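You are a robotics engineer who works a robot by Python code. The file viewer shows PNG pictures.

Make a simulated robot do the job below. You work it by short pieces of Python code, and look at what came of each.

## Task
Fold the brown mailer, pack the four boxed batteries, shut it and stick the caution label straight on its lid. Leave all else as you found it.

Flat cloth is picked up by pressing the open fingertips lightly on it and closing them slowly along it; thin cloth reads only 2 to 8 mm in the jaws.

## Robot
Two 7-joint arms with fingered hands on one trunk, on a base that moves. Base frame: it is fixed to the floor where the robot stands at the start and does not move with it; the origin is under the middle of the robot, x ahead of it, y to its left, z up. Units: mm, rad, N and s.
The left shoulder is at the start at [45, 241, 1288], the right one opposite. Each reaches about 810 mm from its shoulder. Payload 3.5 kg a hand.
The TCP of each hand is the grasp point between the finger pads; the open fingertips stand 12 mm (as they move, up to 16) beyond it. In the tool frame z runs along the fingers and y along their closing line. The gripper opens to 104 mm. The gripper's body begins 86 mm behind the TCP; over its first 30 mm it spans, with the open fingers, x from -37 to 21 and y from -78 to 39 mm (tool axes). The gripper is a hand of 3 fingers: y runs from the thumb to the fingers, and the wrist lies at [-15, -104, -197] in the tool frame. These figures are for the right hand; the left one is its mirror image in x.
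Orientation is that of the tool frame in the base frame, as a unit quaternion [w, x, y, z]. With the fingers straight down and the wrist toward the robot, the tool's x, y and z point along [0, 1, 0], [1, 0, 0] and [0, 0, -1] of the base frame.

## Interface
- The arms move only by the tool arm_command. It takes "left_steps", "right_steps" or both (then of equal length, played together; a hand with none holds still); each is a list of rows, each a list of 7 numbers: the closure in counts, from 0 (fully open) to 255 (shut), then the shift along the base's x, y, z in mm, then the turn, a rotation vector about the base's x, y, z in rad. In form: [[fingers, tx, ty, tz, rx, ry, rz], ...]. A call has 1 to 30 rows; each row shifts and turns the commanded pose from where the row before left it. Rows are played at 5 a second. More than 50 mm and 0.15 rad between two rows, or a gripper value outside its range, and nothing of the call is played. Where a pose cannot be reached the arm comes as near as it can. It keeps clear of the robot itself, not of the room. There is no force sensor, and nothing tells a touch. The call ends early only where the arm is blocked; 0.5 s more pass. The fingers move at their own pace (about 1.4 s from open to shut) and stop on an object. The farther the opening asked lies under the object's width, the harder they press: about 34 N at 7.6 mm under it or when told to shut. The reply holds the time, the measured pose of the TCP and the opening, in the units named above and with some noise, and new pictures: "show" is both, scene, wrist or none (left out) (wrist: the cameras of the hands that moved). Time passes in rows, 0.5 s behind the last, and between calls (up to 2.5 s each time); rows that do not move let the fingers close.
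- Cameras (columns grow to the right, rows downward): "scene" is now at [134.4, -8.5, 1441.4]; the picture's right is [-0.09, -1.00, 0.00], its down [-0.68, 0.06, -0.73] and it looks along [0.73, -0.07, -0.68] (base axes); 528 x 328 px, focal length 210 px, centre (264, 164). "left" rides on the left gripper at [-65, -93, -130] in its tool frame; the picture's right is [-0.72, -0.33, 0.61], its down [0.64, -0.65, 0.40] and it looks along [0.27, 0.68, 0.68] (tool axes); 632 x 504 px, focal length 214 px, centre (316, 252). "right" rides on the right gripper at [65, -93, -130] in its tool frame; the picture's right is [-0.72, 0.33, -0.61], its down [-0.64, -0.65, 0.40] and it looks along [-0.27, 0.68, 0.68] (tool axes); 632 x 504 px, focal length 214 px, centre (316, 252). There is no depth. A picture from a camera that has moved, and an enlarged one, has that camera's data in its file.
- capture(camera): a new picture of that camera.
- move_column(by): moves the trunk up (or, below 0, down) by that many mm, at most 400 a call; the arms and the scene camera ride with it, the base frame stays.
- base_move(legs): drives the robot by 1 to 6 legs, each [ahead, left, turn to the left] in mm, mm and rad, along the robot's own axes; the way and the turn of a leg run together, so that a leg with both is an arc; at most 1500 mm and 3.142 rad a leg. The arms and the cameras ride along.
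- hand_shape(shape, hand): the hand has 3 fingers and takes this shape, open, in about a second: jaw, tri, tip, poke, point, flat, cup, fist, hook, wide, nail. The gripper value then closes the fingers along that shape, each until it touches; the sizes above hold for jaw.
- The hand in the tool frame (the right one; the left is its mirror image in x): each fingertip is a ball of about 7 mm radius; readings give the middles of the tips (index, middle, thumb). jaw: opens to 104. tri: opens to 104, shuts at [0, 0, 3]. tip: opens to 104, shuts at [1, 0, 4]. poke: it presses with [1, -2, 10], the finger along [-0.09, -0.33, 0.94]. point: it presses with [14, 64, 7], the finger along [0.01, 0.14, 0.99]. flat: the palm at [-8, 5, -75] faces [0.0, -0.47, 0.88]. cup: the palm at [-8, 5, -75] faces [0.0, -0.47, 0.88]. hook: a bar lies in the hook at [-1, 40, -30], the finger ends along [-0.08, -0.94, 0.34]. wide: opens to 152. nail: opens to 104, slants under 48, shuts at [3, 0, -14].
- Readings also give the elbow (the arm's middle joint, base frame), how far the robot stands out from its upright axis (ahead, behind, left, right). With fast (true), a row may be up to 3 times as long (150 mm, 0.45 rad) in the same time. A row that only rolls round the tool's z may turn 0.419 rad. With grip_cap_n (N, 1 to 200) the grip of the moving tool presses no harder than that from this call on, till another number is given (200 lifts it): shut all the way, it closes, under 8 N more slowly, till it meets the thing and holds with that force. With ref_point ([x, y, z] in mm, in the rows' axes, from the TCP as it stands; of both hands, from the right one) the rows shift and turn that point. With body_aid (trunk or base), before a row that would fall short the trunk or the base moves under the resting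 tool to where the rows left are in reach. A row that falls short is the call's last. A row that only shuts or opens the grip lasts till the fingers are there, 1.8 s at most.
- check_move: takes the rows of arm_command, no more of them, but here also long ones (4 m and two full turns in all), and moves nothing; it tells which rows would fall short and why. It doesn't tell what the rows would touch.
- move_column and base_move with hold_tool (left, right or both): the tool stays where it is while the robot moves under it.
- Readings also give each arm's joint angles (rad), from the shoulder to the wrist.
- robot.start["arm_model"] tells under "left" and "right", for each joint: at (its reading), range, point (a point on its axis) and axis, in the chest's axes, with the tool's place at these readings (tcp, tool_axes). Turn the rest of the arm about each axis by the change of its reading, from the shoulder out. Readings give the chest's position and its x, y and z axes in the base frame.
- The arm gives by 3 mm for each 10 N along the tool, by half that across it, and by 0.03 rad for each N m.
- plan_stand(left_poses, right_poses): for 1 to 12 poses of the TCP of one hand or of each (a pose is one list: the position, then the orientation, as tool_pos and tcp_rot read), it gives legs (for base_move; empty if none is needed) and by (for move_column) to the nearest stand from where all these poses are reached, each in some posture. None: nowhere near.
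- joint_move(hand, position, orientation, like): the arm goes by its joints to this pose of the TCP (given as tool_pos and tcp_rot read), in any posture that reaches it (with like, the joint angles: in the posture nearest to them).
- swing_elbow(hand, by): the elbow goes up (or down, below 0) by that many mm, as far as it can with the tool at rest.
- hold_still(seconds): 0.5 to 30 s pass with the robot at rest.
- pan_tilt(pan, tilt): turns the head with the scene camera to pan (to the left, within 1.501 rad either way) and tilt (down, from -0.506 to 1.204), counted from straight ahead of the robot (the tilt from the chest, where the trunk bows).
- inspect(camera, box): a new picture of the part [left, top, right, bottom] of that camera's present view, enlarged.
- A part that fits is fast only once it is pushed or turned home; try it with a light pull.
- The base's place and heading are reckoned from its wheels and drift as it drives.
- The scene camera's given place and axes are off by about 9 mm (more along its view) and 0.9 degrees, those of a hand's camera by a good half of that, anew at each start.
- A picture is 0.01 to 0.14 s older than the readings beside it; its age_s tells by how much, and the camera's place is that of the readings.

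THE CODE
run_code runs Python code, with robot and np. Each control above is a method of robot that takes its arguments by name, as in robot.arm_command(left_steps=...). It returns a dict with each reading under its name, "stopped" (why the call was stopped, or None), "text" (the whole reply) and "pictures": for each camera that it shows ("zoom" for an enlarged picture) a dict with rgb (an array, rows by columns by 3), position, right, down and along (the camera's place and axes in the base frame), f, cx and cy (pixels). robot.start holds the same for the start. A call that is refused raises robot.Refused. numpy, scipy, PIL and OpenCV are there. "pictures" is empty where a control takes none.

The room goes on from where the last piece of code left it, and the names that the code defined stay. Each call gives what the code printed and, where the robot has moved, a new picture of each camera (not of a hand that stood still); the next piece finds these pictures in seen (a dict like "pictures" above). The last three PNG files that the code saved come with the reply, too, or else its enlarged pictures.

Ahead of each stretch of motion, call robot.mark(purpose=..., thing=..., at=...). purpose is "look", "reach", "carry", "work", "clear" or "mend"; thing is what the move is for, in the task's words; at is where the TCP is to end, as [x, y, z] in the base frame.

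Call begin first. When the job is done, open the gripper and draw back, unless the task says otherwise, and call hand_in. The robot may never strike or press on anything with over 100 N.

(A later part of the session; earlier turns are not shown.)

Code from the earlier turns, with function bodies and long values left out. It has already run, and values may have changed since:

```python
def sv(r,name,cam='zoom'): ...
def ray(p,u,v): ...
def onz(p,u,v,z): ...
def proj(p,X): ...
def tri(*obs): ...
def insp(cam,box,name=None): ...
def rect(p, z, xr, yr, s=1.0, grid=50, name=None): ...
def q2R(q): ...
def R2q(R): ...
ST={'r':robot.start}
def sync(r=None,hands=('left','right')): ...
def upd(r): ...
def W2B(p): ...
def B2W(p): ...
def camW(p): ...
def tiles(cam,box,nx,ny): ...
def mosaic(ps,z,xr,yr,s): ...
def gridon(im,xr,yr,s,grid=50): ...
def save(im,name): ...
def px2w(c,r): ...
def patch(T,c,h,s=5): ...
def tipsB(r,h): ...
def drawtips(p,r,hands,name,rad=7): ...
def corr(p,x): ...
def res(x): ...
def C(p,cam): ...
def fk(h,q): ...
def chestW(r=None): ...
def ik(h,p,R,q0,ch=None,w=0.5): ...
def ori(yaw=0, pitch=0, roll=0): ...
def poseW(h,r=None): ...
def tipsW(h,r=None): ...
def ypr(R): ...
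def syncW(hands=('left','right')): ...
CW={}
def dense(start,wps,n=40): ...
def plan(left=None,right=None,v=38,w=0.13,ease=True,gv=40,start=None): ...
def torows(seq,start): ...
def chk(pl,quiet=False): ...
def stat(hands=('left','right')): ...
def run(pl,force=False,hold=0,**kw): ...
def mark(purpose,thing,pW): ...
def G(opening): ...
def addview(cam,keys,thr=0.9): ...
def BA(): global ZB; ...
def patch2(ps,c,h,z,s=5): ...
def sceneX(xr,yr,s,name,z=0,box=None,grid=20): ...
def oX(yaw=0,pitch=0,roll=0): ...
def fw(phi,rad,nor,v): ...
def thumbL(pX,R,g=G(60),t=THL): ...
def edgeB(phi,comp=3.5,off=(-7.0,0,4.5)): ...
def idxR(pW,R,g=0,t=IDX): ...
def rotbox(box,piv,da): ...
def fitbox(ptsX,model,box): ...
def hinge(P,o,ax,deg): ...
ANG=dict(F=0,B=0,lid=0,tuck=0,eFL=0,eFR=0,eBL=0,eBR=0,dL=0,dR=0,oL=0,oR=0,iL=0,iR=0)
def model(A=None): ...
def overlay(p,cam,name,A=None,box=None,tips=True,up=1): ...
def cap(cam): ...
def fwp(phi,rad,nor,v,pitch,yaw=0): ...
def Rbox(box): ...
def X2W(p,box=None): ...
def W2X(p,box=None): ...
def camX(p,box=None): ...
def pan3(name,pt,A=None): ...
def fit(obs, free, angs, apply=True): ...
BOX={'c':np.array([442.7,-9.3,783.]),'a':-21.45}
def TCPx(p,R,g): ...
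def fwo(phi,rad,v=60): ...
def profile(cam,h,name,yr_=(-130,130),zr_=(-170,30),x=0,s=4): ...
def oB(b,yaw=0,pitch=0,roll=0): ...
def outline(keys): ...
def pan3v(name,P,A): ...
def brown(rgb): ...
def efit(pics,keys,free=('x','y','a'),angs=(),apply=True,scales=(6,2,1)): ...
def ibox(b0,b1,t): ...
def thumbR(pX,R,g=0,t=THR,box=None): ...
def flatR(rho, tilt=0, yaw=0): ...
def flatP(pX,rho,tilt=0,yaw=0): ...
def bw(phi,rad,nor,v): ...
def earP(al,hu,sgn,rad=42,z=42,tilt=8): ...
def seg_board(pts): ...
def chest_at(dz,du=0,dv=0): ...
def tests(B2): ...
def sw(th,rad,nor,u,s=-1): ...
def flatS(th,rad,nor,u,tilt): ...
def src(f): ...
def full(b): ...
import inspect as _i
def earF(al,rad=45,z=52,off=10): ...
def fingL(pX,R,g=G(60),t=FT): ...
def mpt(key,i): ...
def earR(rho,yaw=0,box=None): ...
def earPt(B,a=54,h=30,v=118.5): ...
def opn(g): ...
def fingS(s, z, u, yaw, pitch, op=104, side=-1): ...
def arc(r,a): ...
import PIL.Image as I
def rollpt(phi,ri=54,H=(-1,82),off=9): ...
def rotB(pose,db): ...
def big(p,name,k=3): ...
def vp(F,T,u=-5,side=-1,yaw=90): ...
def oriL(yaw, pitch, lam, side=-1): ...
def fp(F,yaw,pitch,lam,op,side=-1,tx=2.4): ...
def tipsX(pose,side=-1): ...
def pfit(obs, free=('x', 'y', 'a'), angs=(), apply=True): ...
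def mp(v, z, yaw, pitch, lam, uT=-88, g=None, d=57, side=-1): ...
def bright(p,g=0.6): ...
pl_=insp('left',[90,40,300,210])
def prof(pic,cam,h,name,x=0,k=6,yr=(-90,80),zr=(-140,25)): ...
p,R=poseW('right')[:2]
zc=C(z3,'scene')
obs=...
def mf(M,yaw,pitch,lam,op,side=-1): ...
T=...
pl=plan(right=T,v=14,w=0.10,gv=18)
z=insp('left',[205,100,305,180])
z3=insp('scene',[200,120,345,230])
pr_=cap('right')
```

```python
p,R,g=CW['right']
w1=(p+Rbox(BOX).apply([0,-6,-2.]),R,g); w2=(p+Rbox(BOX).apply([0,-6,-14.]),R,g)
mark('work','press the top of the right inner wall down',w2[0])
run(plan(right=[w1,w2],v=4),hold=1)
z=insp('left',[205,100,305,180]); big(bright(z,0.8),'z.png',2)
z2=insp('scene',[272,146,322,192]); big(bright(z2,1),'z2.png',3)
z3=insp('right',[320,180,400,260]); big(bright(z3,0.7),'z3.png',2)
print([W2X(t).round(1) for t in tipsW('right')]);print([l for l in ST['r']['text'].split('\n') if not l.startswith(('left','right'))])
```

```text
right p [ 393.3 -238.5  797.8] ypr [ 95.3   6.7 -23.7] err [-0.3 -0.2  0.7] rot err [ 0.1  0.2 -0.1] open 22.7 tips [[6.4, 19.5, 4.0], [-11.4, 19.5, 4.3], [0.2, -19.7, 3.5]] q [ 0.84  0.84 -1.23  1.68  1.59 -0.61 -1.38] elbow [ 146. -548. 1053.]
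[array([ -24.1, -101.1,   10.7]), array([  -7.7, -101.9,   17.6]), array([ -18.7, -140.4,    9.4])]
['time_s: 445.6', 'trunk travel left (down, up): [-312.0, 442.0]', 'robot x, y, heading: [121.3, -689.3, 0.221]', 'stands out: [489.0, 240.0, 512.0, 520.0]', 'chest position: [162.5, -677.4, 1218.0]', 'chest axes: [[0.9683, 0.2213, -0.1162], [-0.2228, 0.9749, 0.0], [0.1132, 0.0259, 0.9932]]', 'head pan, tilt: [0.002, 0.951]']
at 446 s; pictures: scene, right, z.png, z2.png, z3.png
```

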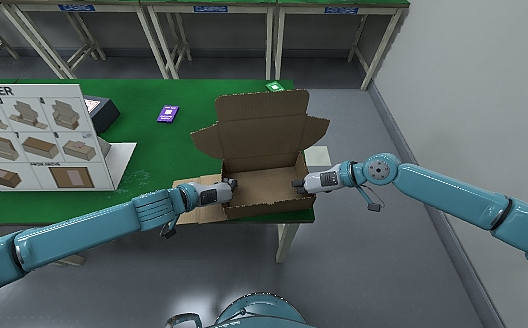

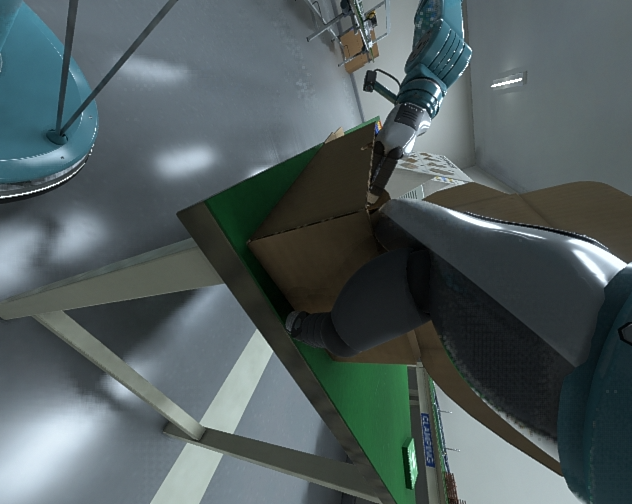

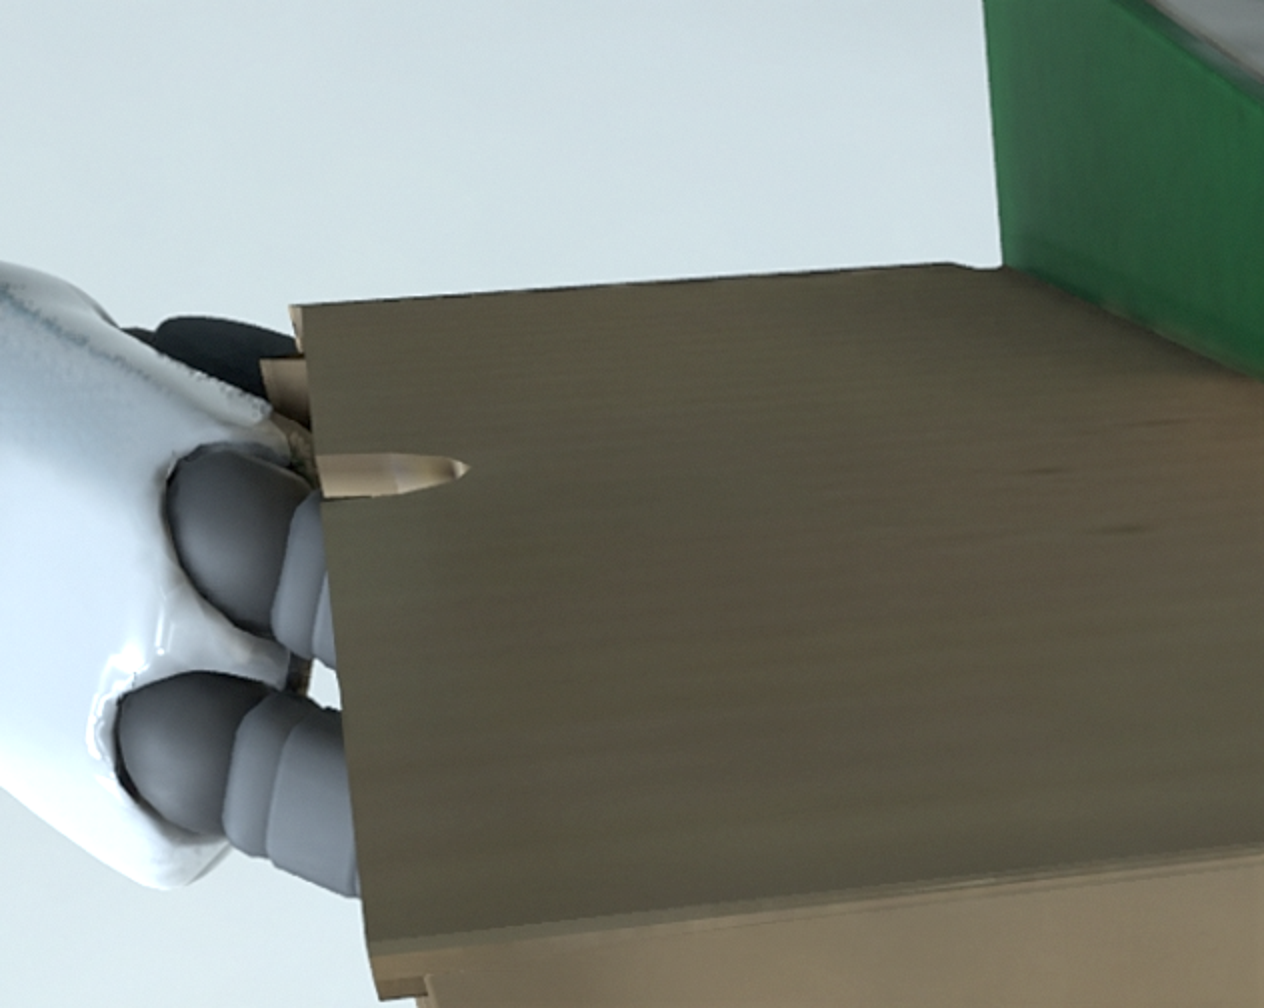

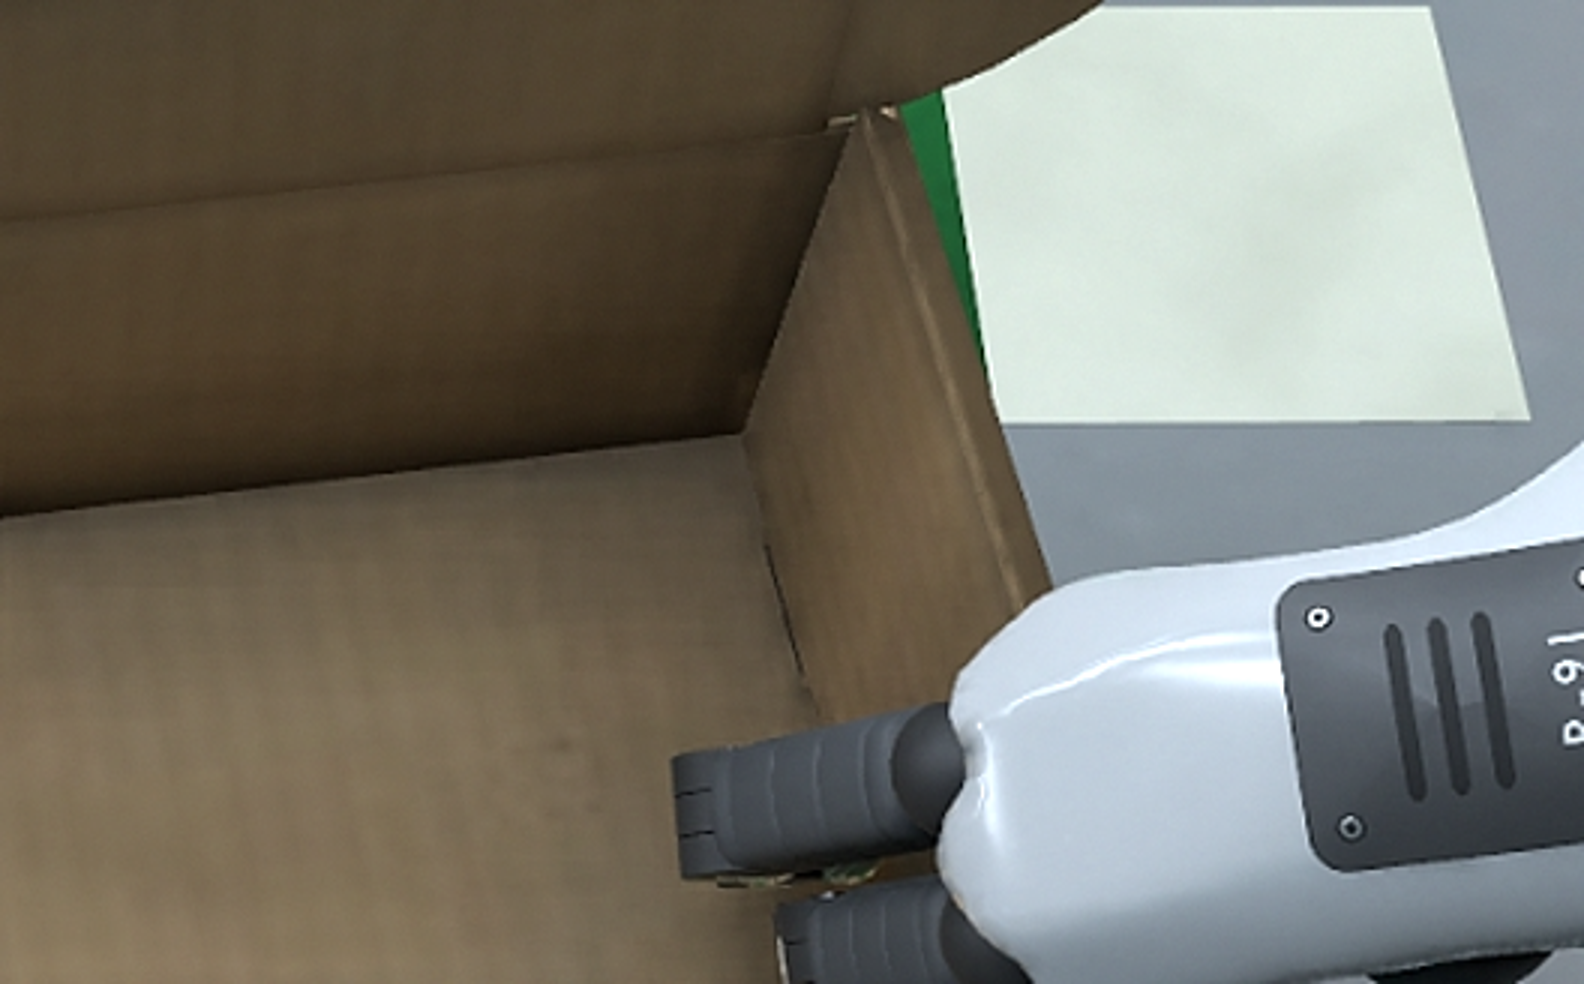

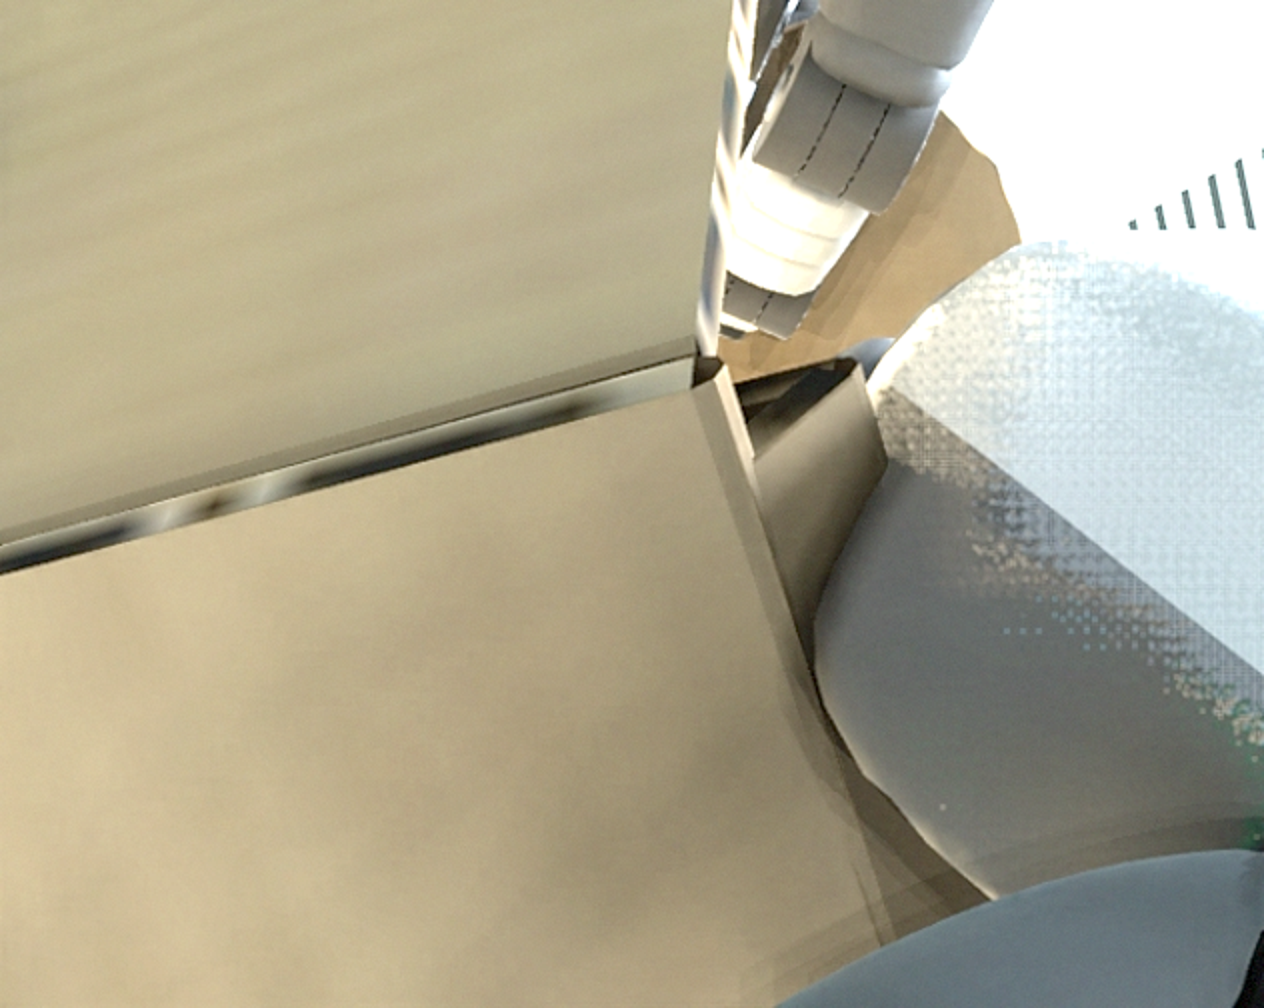

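```python
p,R,g=CW['right']; pX=W2X(p); print(pX)
R2=oriL(90,6,29)
w1=(X2W([pX[0]+5,-118,pX[2]+3]),R2,g); w2=(X2W([pX[0]+5,-117.5,pX[2]+2]),R2,255); w3=(X2W([pX[0]+5,-117.5,pX[2]-8]),R2,255)
mark('work','press the top of the right inner wall down',w3[0])
run(plan(right=[w1,w2,w3],v=3.5,w=0.05,gv=25),hold=1)
z=insp('left',[205,100,305,180]); big(bright(z,0.8),'z.png',2)
z2=insp('scene',[272,146,322,192]); big(bright(z2,1),'z2.png',3)
z3=insp('right',[320,180,400,260]); big(bright(z3,0.7),'z3.png',2)
print([W2X(t).round(1) for t in tipsW('right')]);print([l for l in ST['r']['text'].split('\n') if not l.startswith(('left','right'))])
```

```text
[ -19.595 -121.045   14.095]
right p [ 397.7 -235.9  798.6] ypr [ 94.6   6.9 -28.9] err [-0.3 -1.8  9.5] rot err [ 0.  -0.  -0.2] open 8.8 tips [[5.3, 8.3, 2.6], [-9.3, 10.4, 3.0], [-1.1, -8.8, 1.2]] q [ 0.81  0.84 -1.23  1.71  1.52 -0.52 -1.39] elbow [ 143. -552. 1052.]
[array([ -18.5, -110.4,   11.7]), array([  -5.5, -109.1,   18.6]), array([ -13.7, -127.9,   14.2])]
['time_s: 449.2', 'trunk travel left (down, up): [-312.0, 442.0]', 'robot x, y, heading: [121.3, -689.3, 0.221]', 'stands out: [489.0, 240.0, 511.0, 522.0]', 'chest position: [160.2, -678.4, 1217.4]', 'chest axes: [[0.9684, 0.2212, -0.1149], [-0.2226, 0.9749, 0.0004], [0.1121, 0.0252, 0.9934]]', 'head pan, tilt: [0.002, 0.951]']
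at 449 s; pictures: scene, right, z.png, z2.png, z3.png
```

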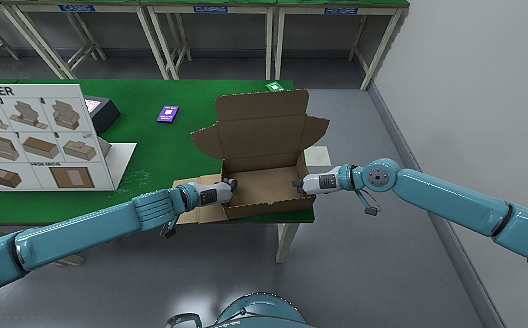

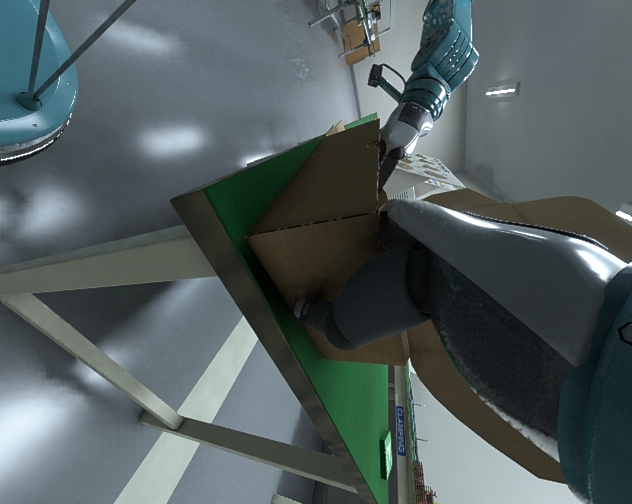

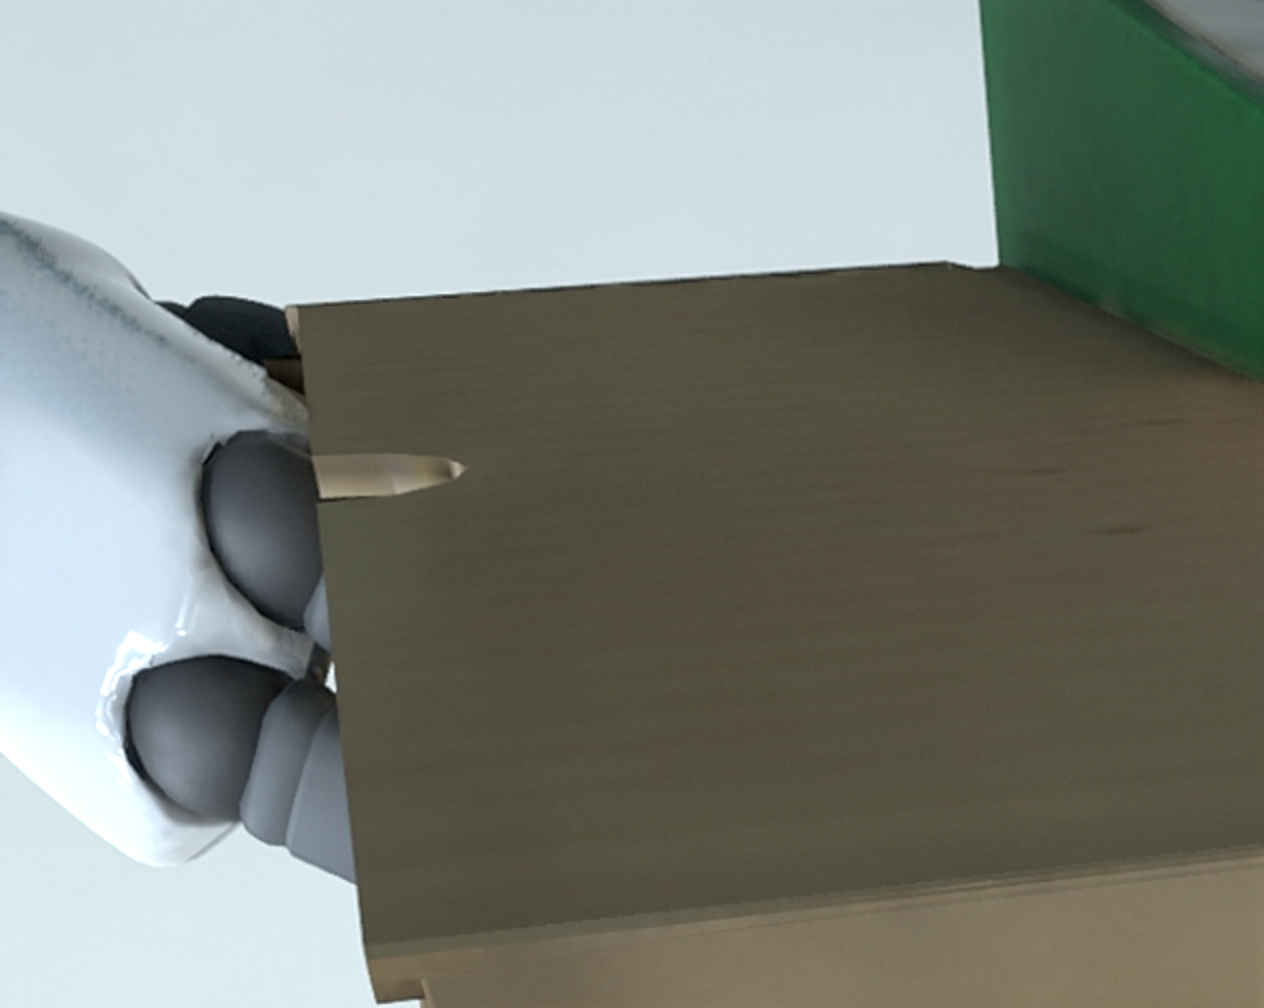

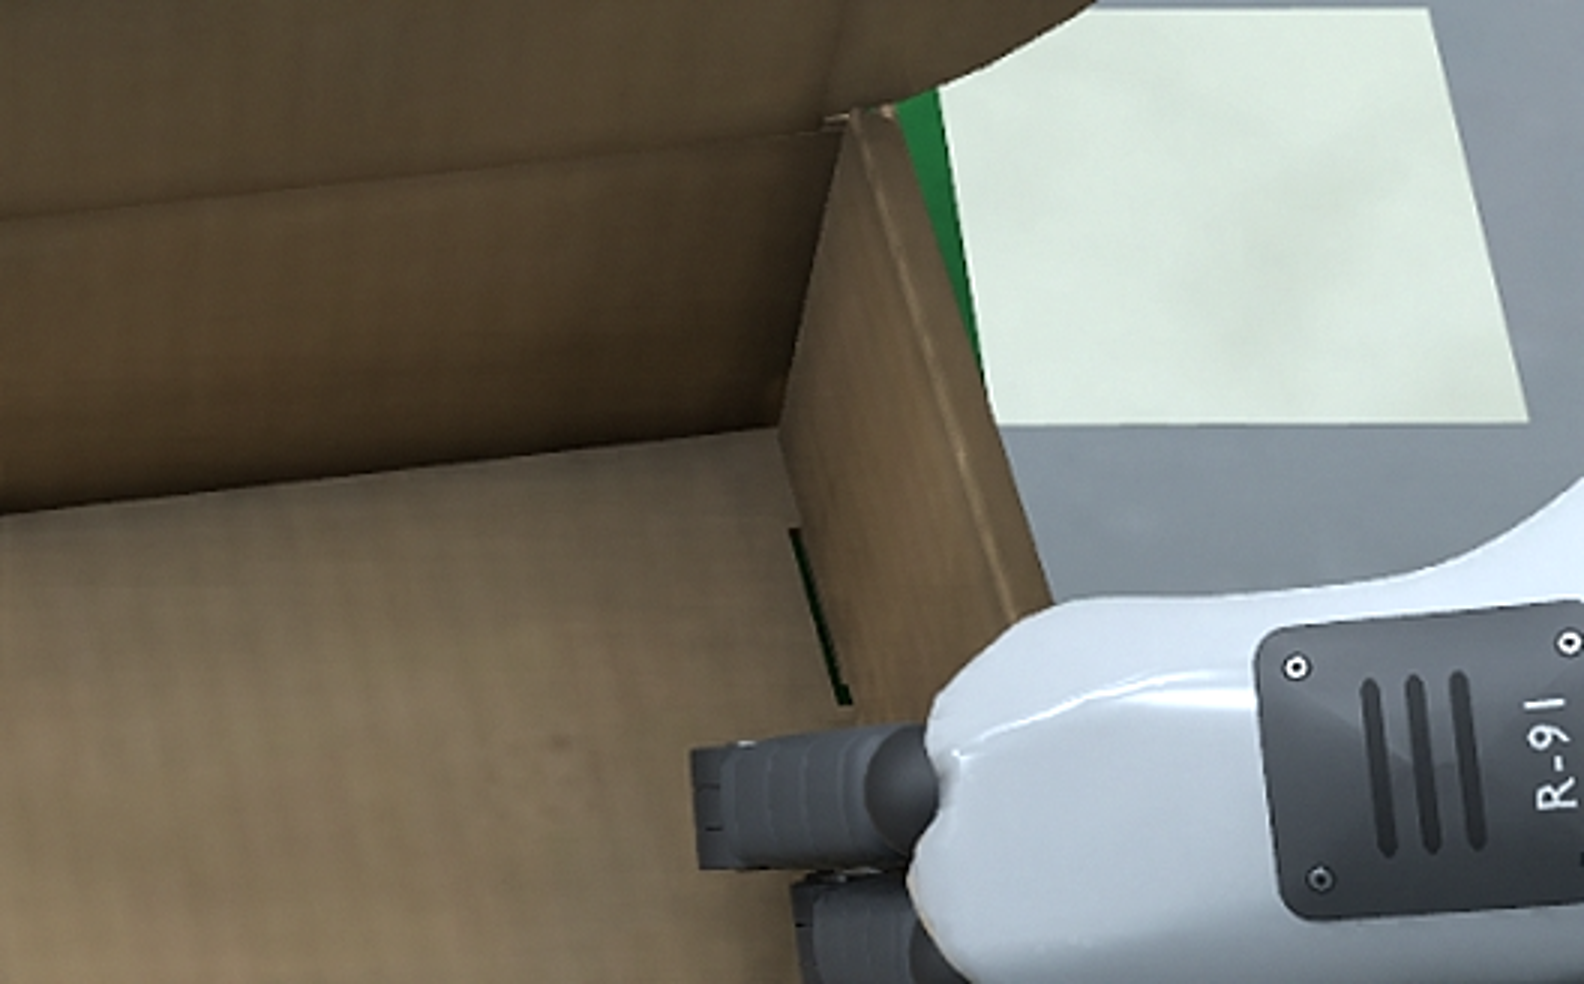

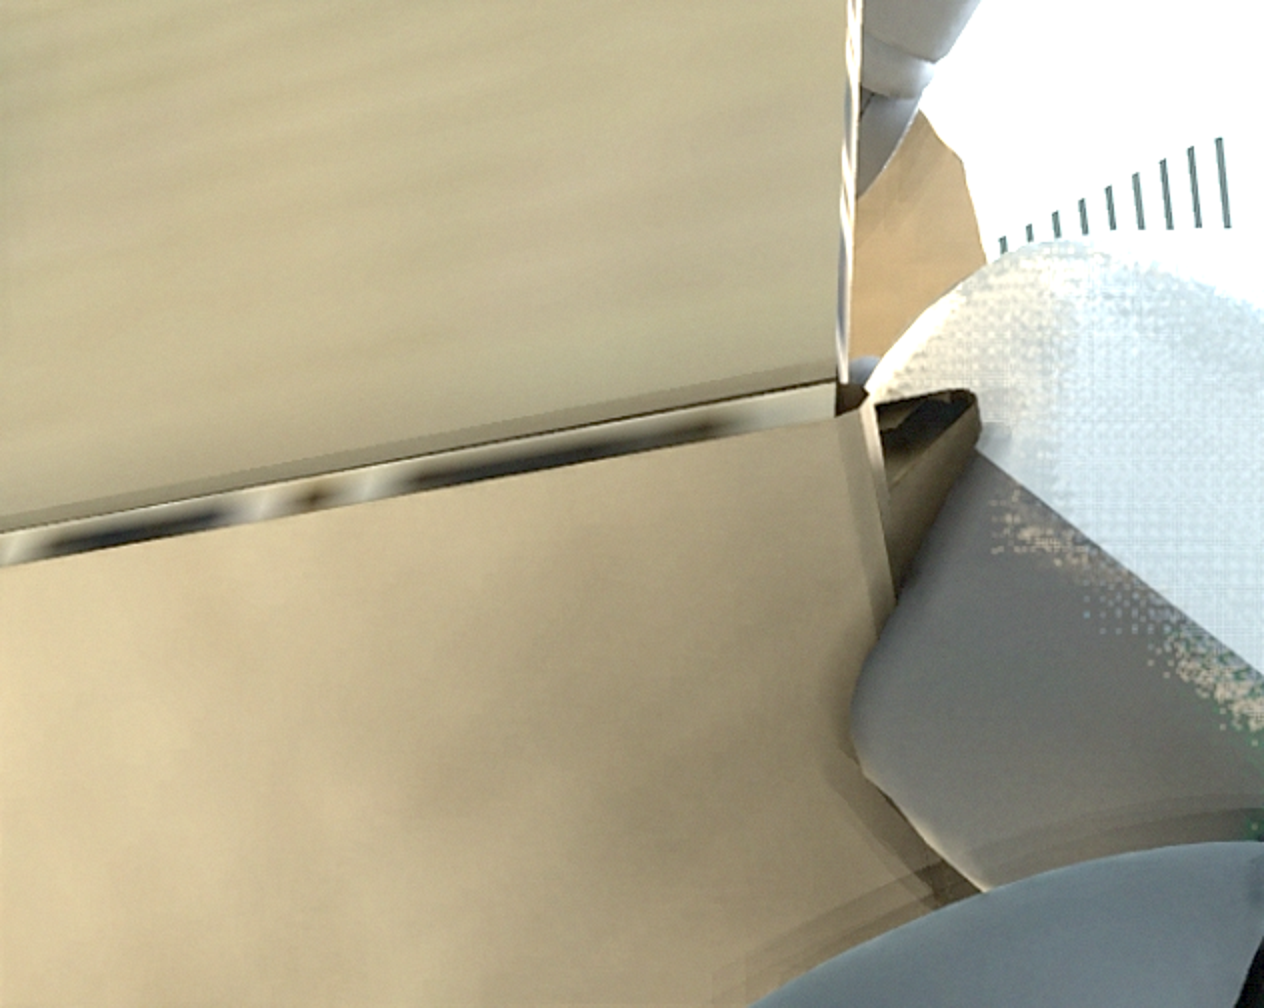

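```python
w1=(X2W([-12,-123,20]),oriL(90,4,30),G(24)); w2=(X2W([18,-126,42]),oriL(90,1,40),G(24)); w3=(X2W([18,-127,24]),oriL(90,1,40),G(24))
print(tipsX(w3))
mark('work','press the top of the right inner wall down',w3[0])
run(plan(right=[w1,w2],v=8,w=0.06,gv=30))
run(plan(right=[w3],v=4),hold=1)
z=insp('left',[205,100,305,180]); big(bright(z,0.8),'z.png',2)
z2=insp('scene',[272,146,332,222]); big(bright(z2,1),'z2.png',3)
z3=insp('right',[320,160,420,260]); big(bright(z3,0.7),'z3.png',2)
print([W2X(t).round(1) for t in tipsW('right')])
```

```text
[array([  15.5, -108.1,   18. ]), array([  28.9, -108.3,   28.5]), array([  19.6, -145.7,   21.8])]
right p [ 432.6 -239.   825.9] ypr [ 97.5   1.3 -39.9] err [ 1.1 -1.   0.9] rot err [0.  0.1 0.3] open 24.7 tips [[5.8, 20.8, 5.5], [-11.5, 20.8, 4.7], [-0.2, -19.4, 3.2]] q [ 0.85  0.86 -1.24  1.77  1.24 -0.44 -1.24] elbow [ 145. -554. 1059.]
right p [ 432.1 -239.6  811.5] ypr [ 97.4   1.5 -40.1] err [ 0.4 -0.6  4.5] rot err [ 0.1 -0.   0.2] open 24.3 tips [[6.1, 19.9, 4.4], [-10.6, 18.7, 3.8], [-0.2, -19.4, 3.2]] q [ 0.83  0.84 -1.25  1.72  1.27 -0.41 -1.3 ] elbow [ 145. -548. 1052.]
[array([  16.4, -107.6,   21.6]), array([  28.8, -109. ,   32.8]), array([  20.6, -147. ,   25.8])]
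at 453 s; pictures: scene, right, z.png, z2.png, z3.png
```

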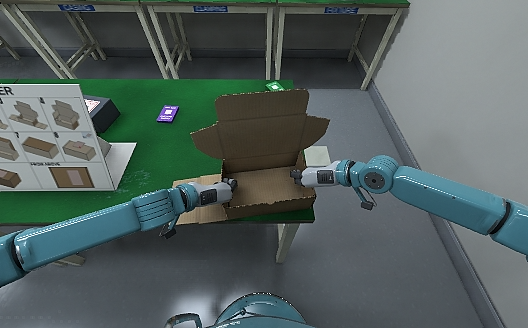

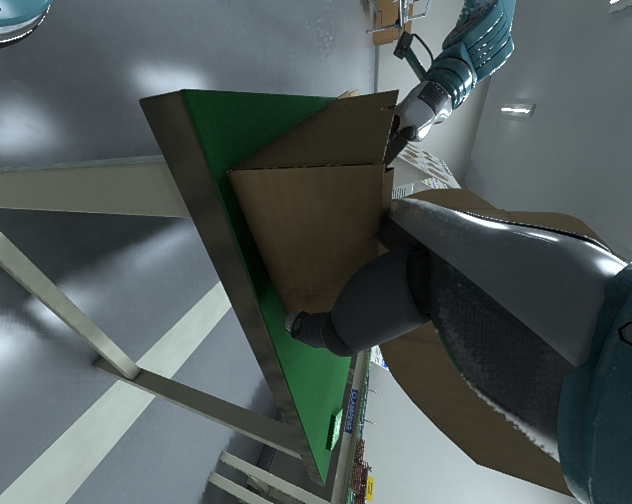

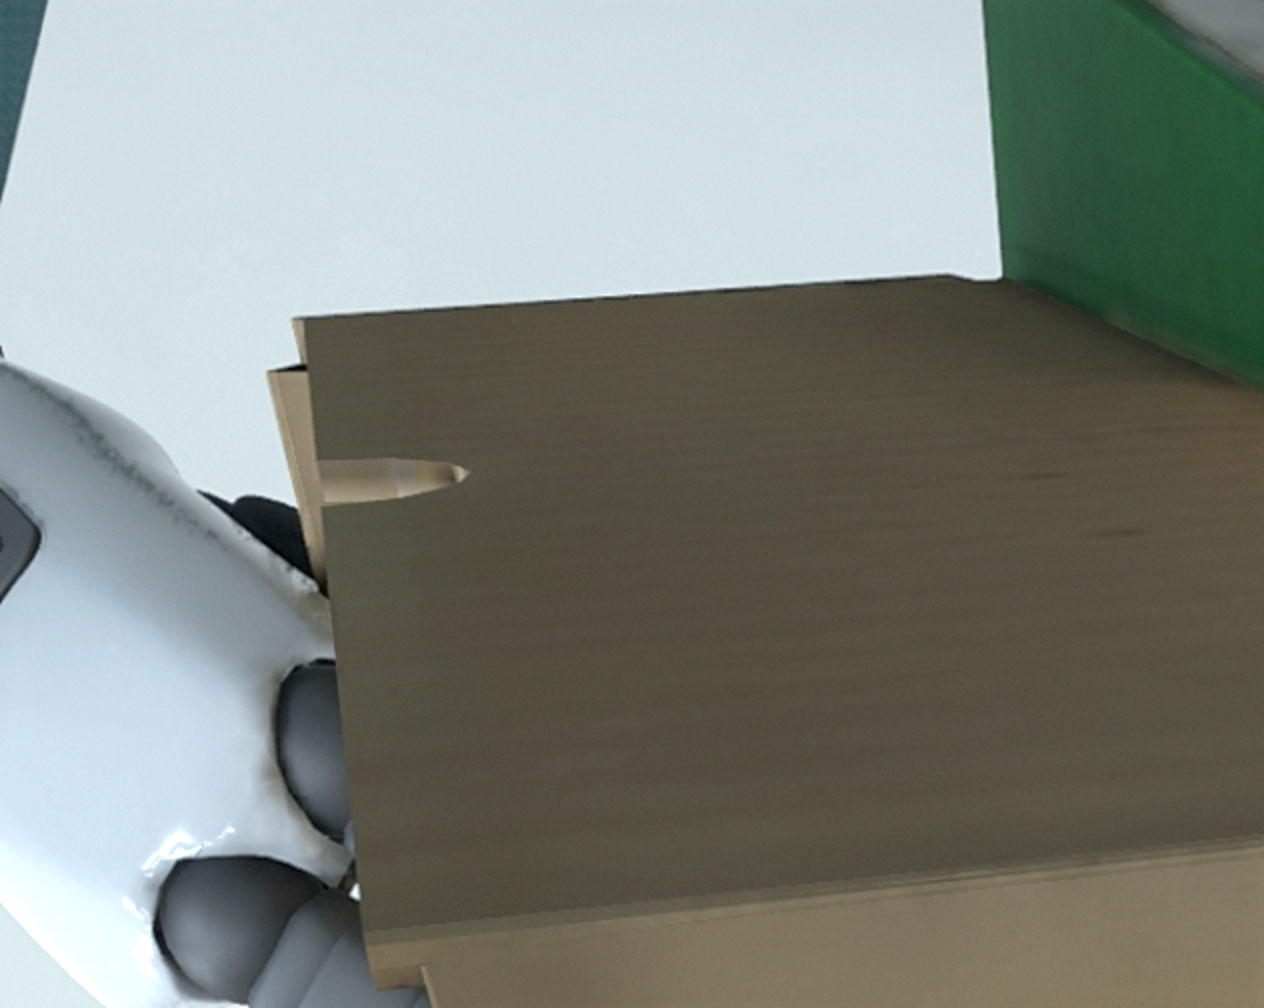

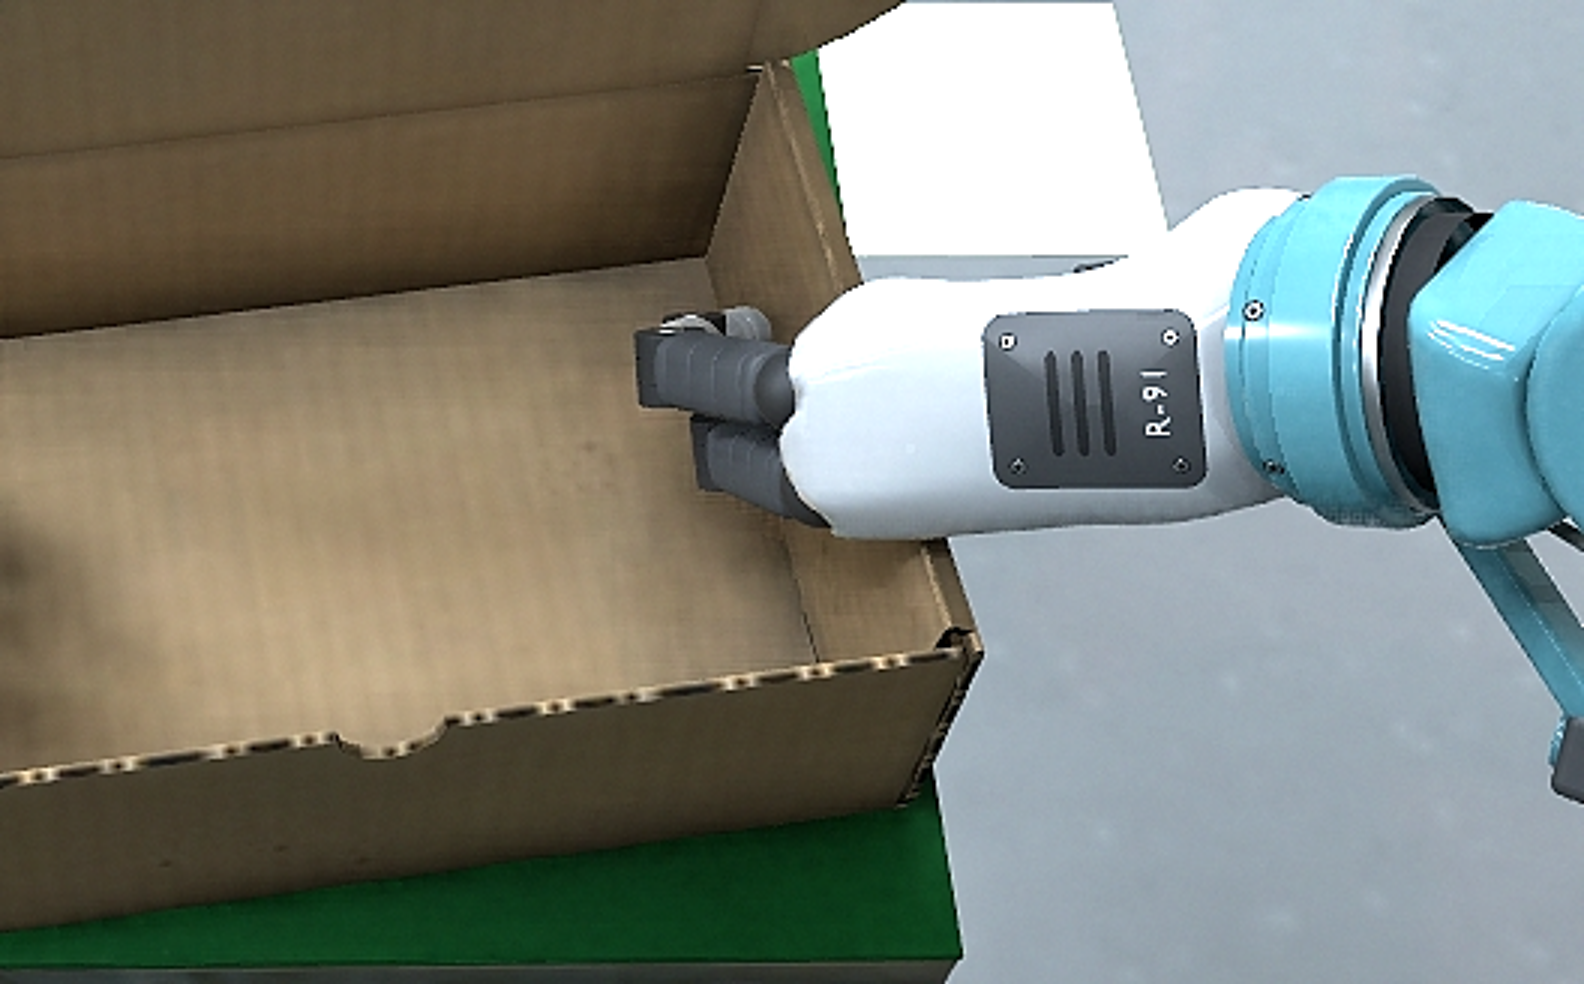

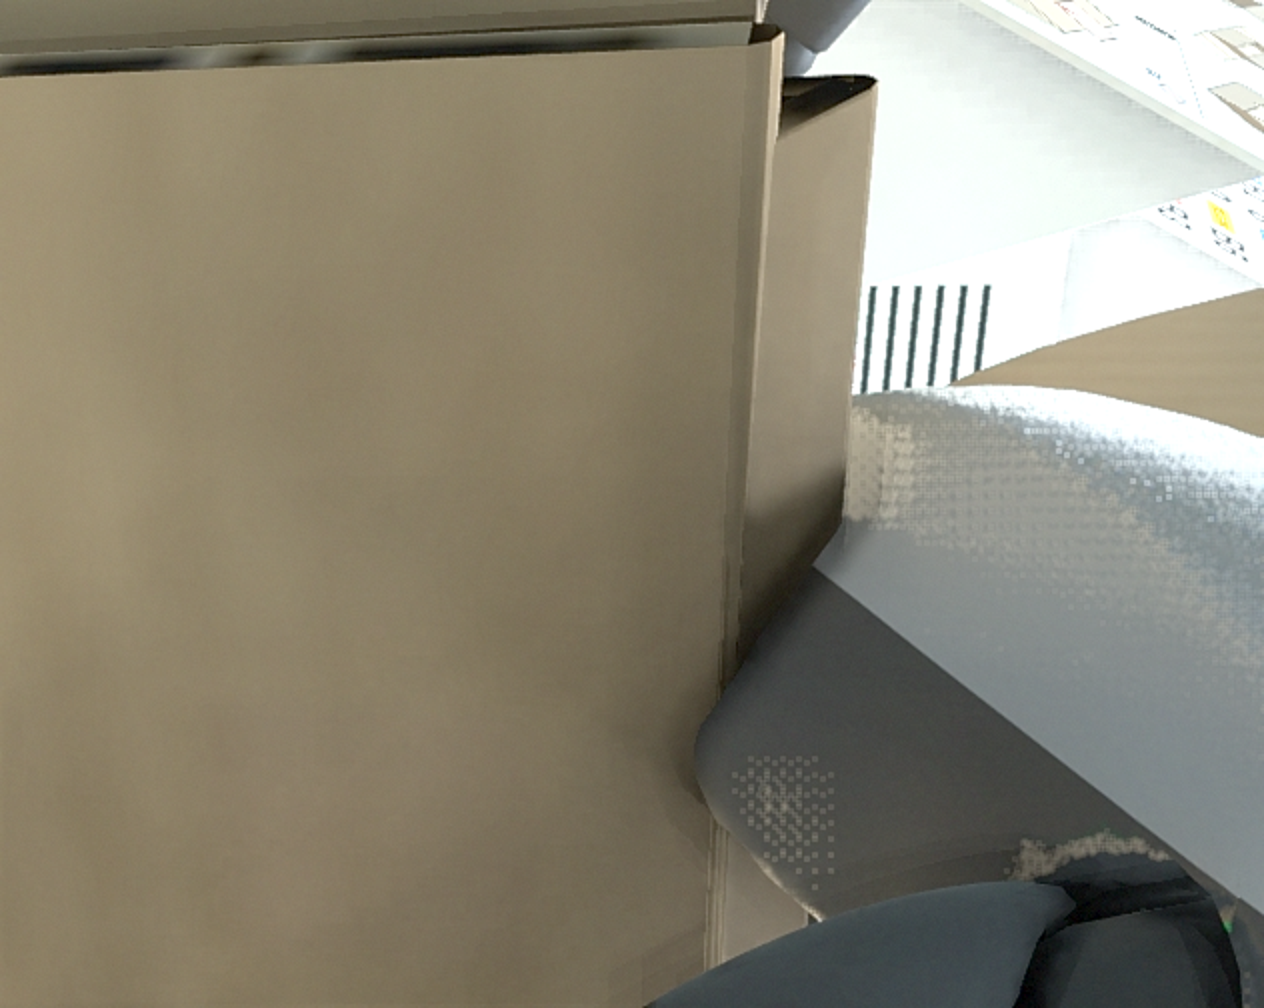

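```python
w3=(X2W([18,-129,15]),oriL(90,1,40),G(24))
mark('work','press the top of the right inner wall down',w3[0])
run(plan(right=[w3],v=3),hold=1)
z=insp('left',[205,100,305,180]); big(bright(z,0.8),'z.png',2)
z2=insp('scene',[272,146,332,222]); big(bright(z2,1),'z2.png',3)
z3=insp('right',[320,160,420,260]); big(bright(z3,0.7),'z3.png',2)
print([W2X(t).round(1) for t in tipsW('right')]);print([l for l in ST['r']['text'].split('\n') if not l.startswith(('left','right'))])
```

```text
right p [ 432.2 -238.9  807.8] ypr [ 96.7   1.7 -39.2] err [0.3 2.1 9.8] rot err [ 0.2  0.9 -0.3] open 25.0 tips [[6.1, 19.9, 4.4], [-10.6, 18.7, 3.8], [-0.2, -19.4, 3.2]] q [ 0.83  0.83 -1.26  1.71  1.28 -0.42 -1.29] elbow [ 147. -551. 1052.]
[array([  16.7, -106.9,   18. ]), array([  29.3, -108.4,   29. ]), array([  20.6, -146.3,   22. ])]
['time_s: 454.4', 'trunk travel left (down, up): [-312.0, 442.0]', 'robot x, y, heading: [121.3, -689.3, 0.221]', 'stands out: [521.0, 240.0, 512.0, 517.0]', 'chest position: [162.1, -676.7, 1218.3]', 'chest axes: [[0.9684, 0.2212, -0.1154], [-0.2228, 0.9749, -0.0007], [0.1124, 0.0264, 0.9933]]', 'head pan, tilt: [0.002, 0.951]']
at 455 s; pictures: scene, right, z.png, z2.png, z3.png
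```

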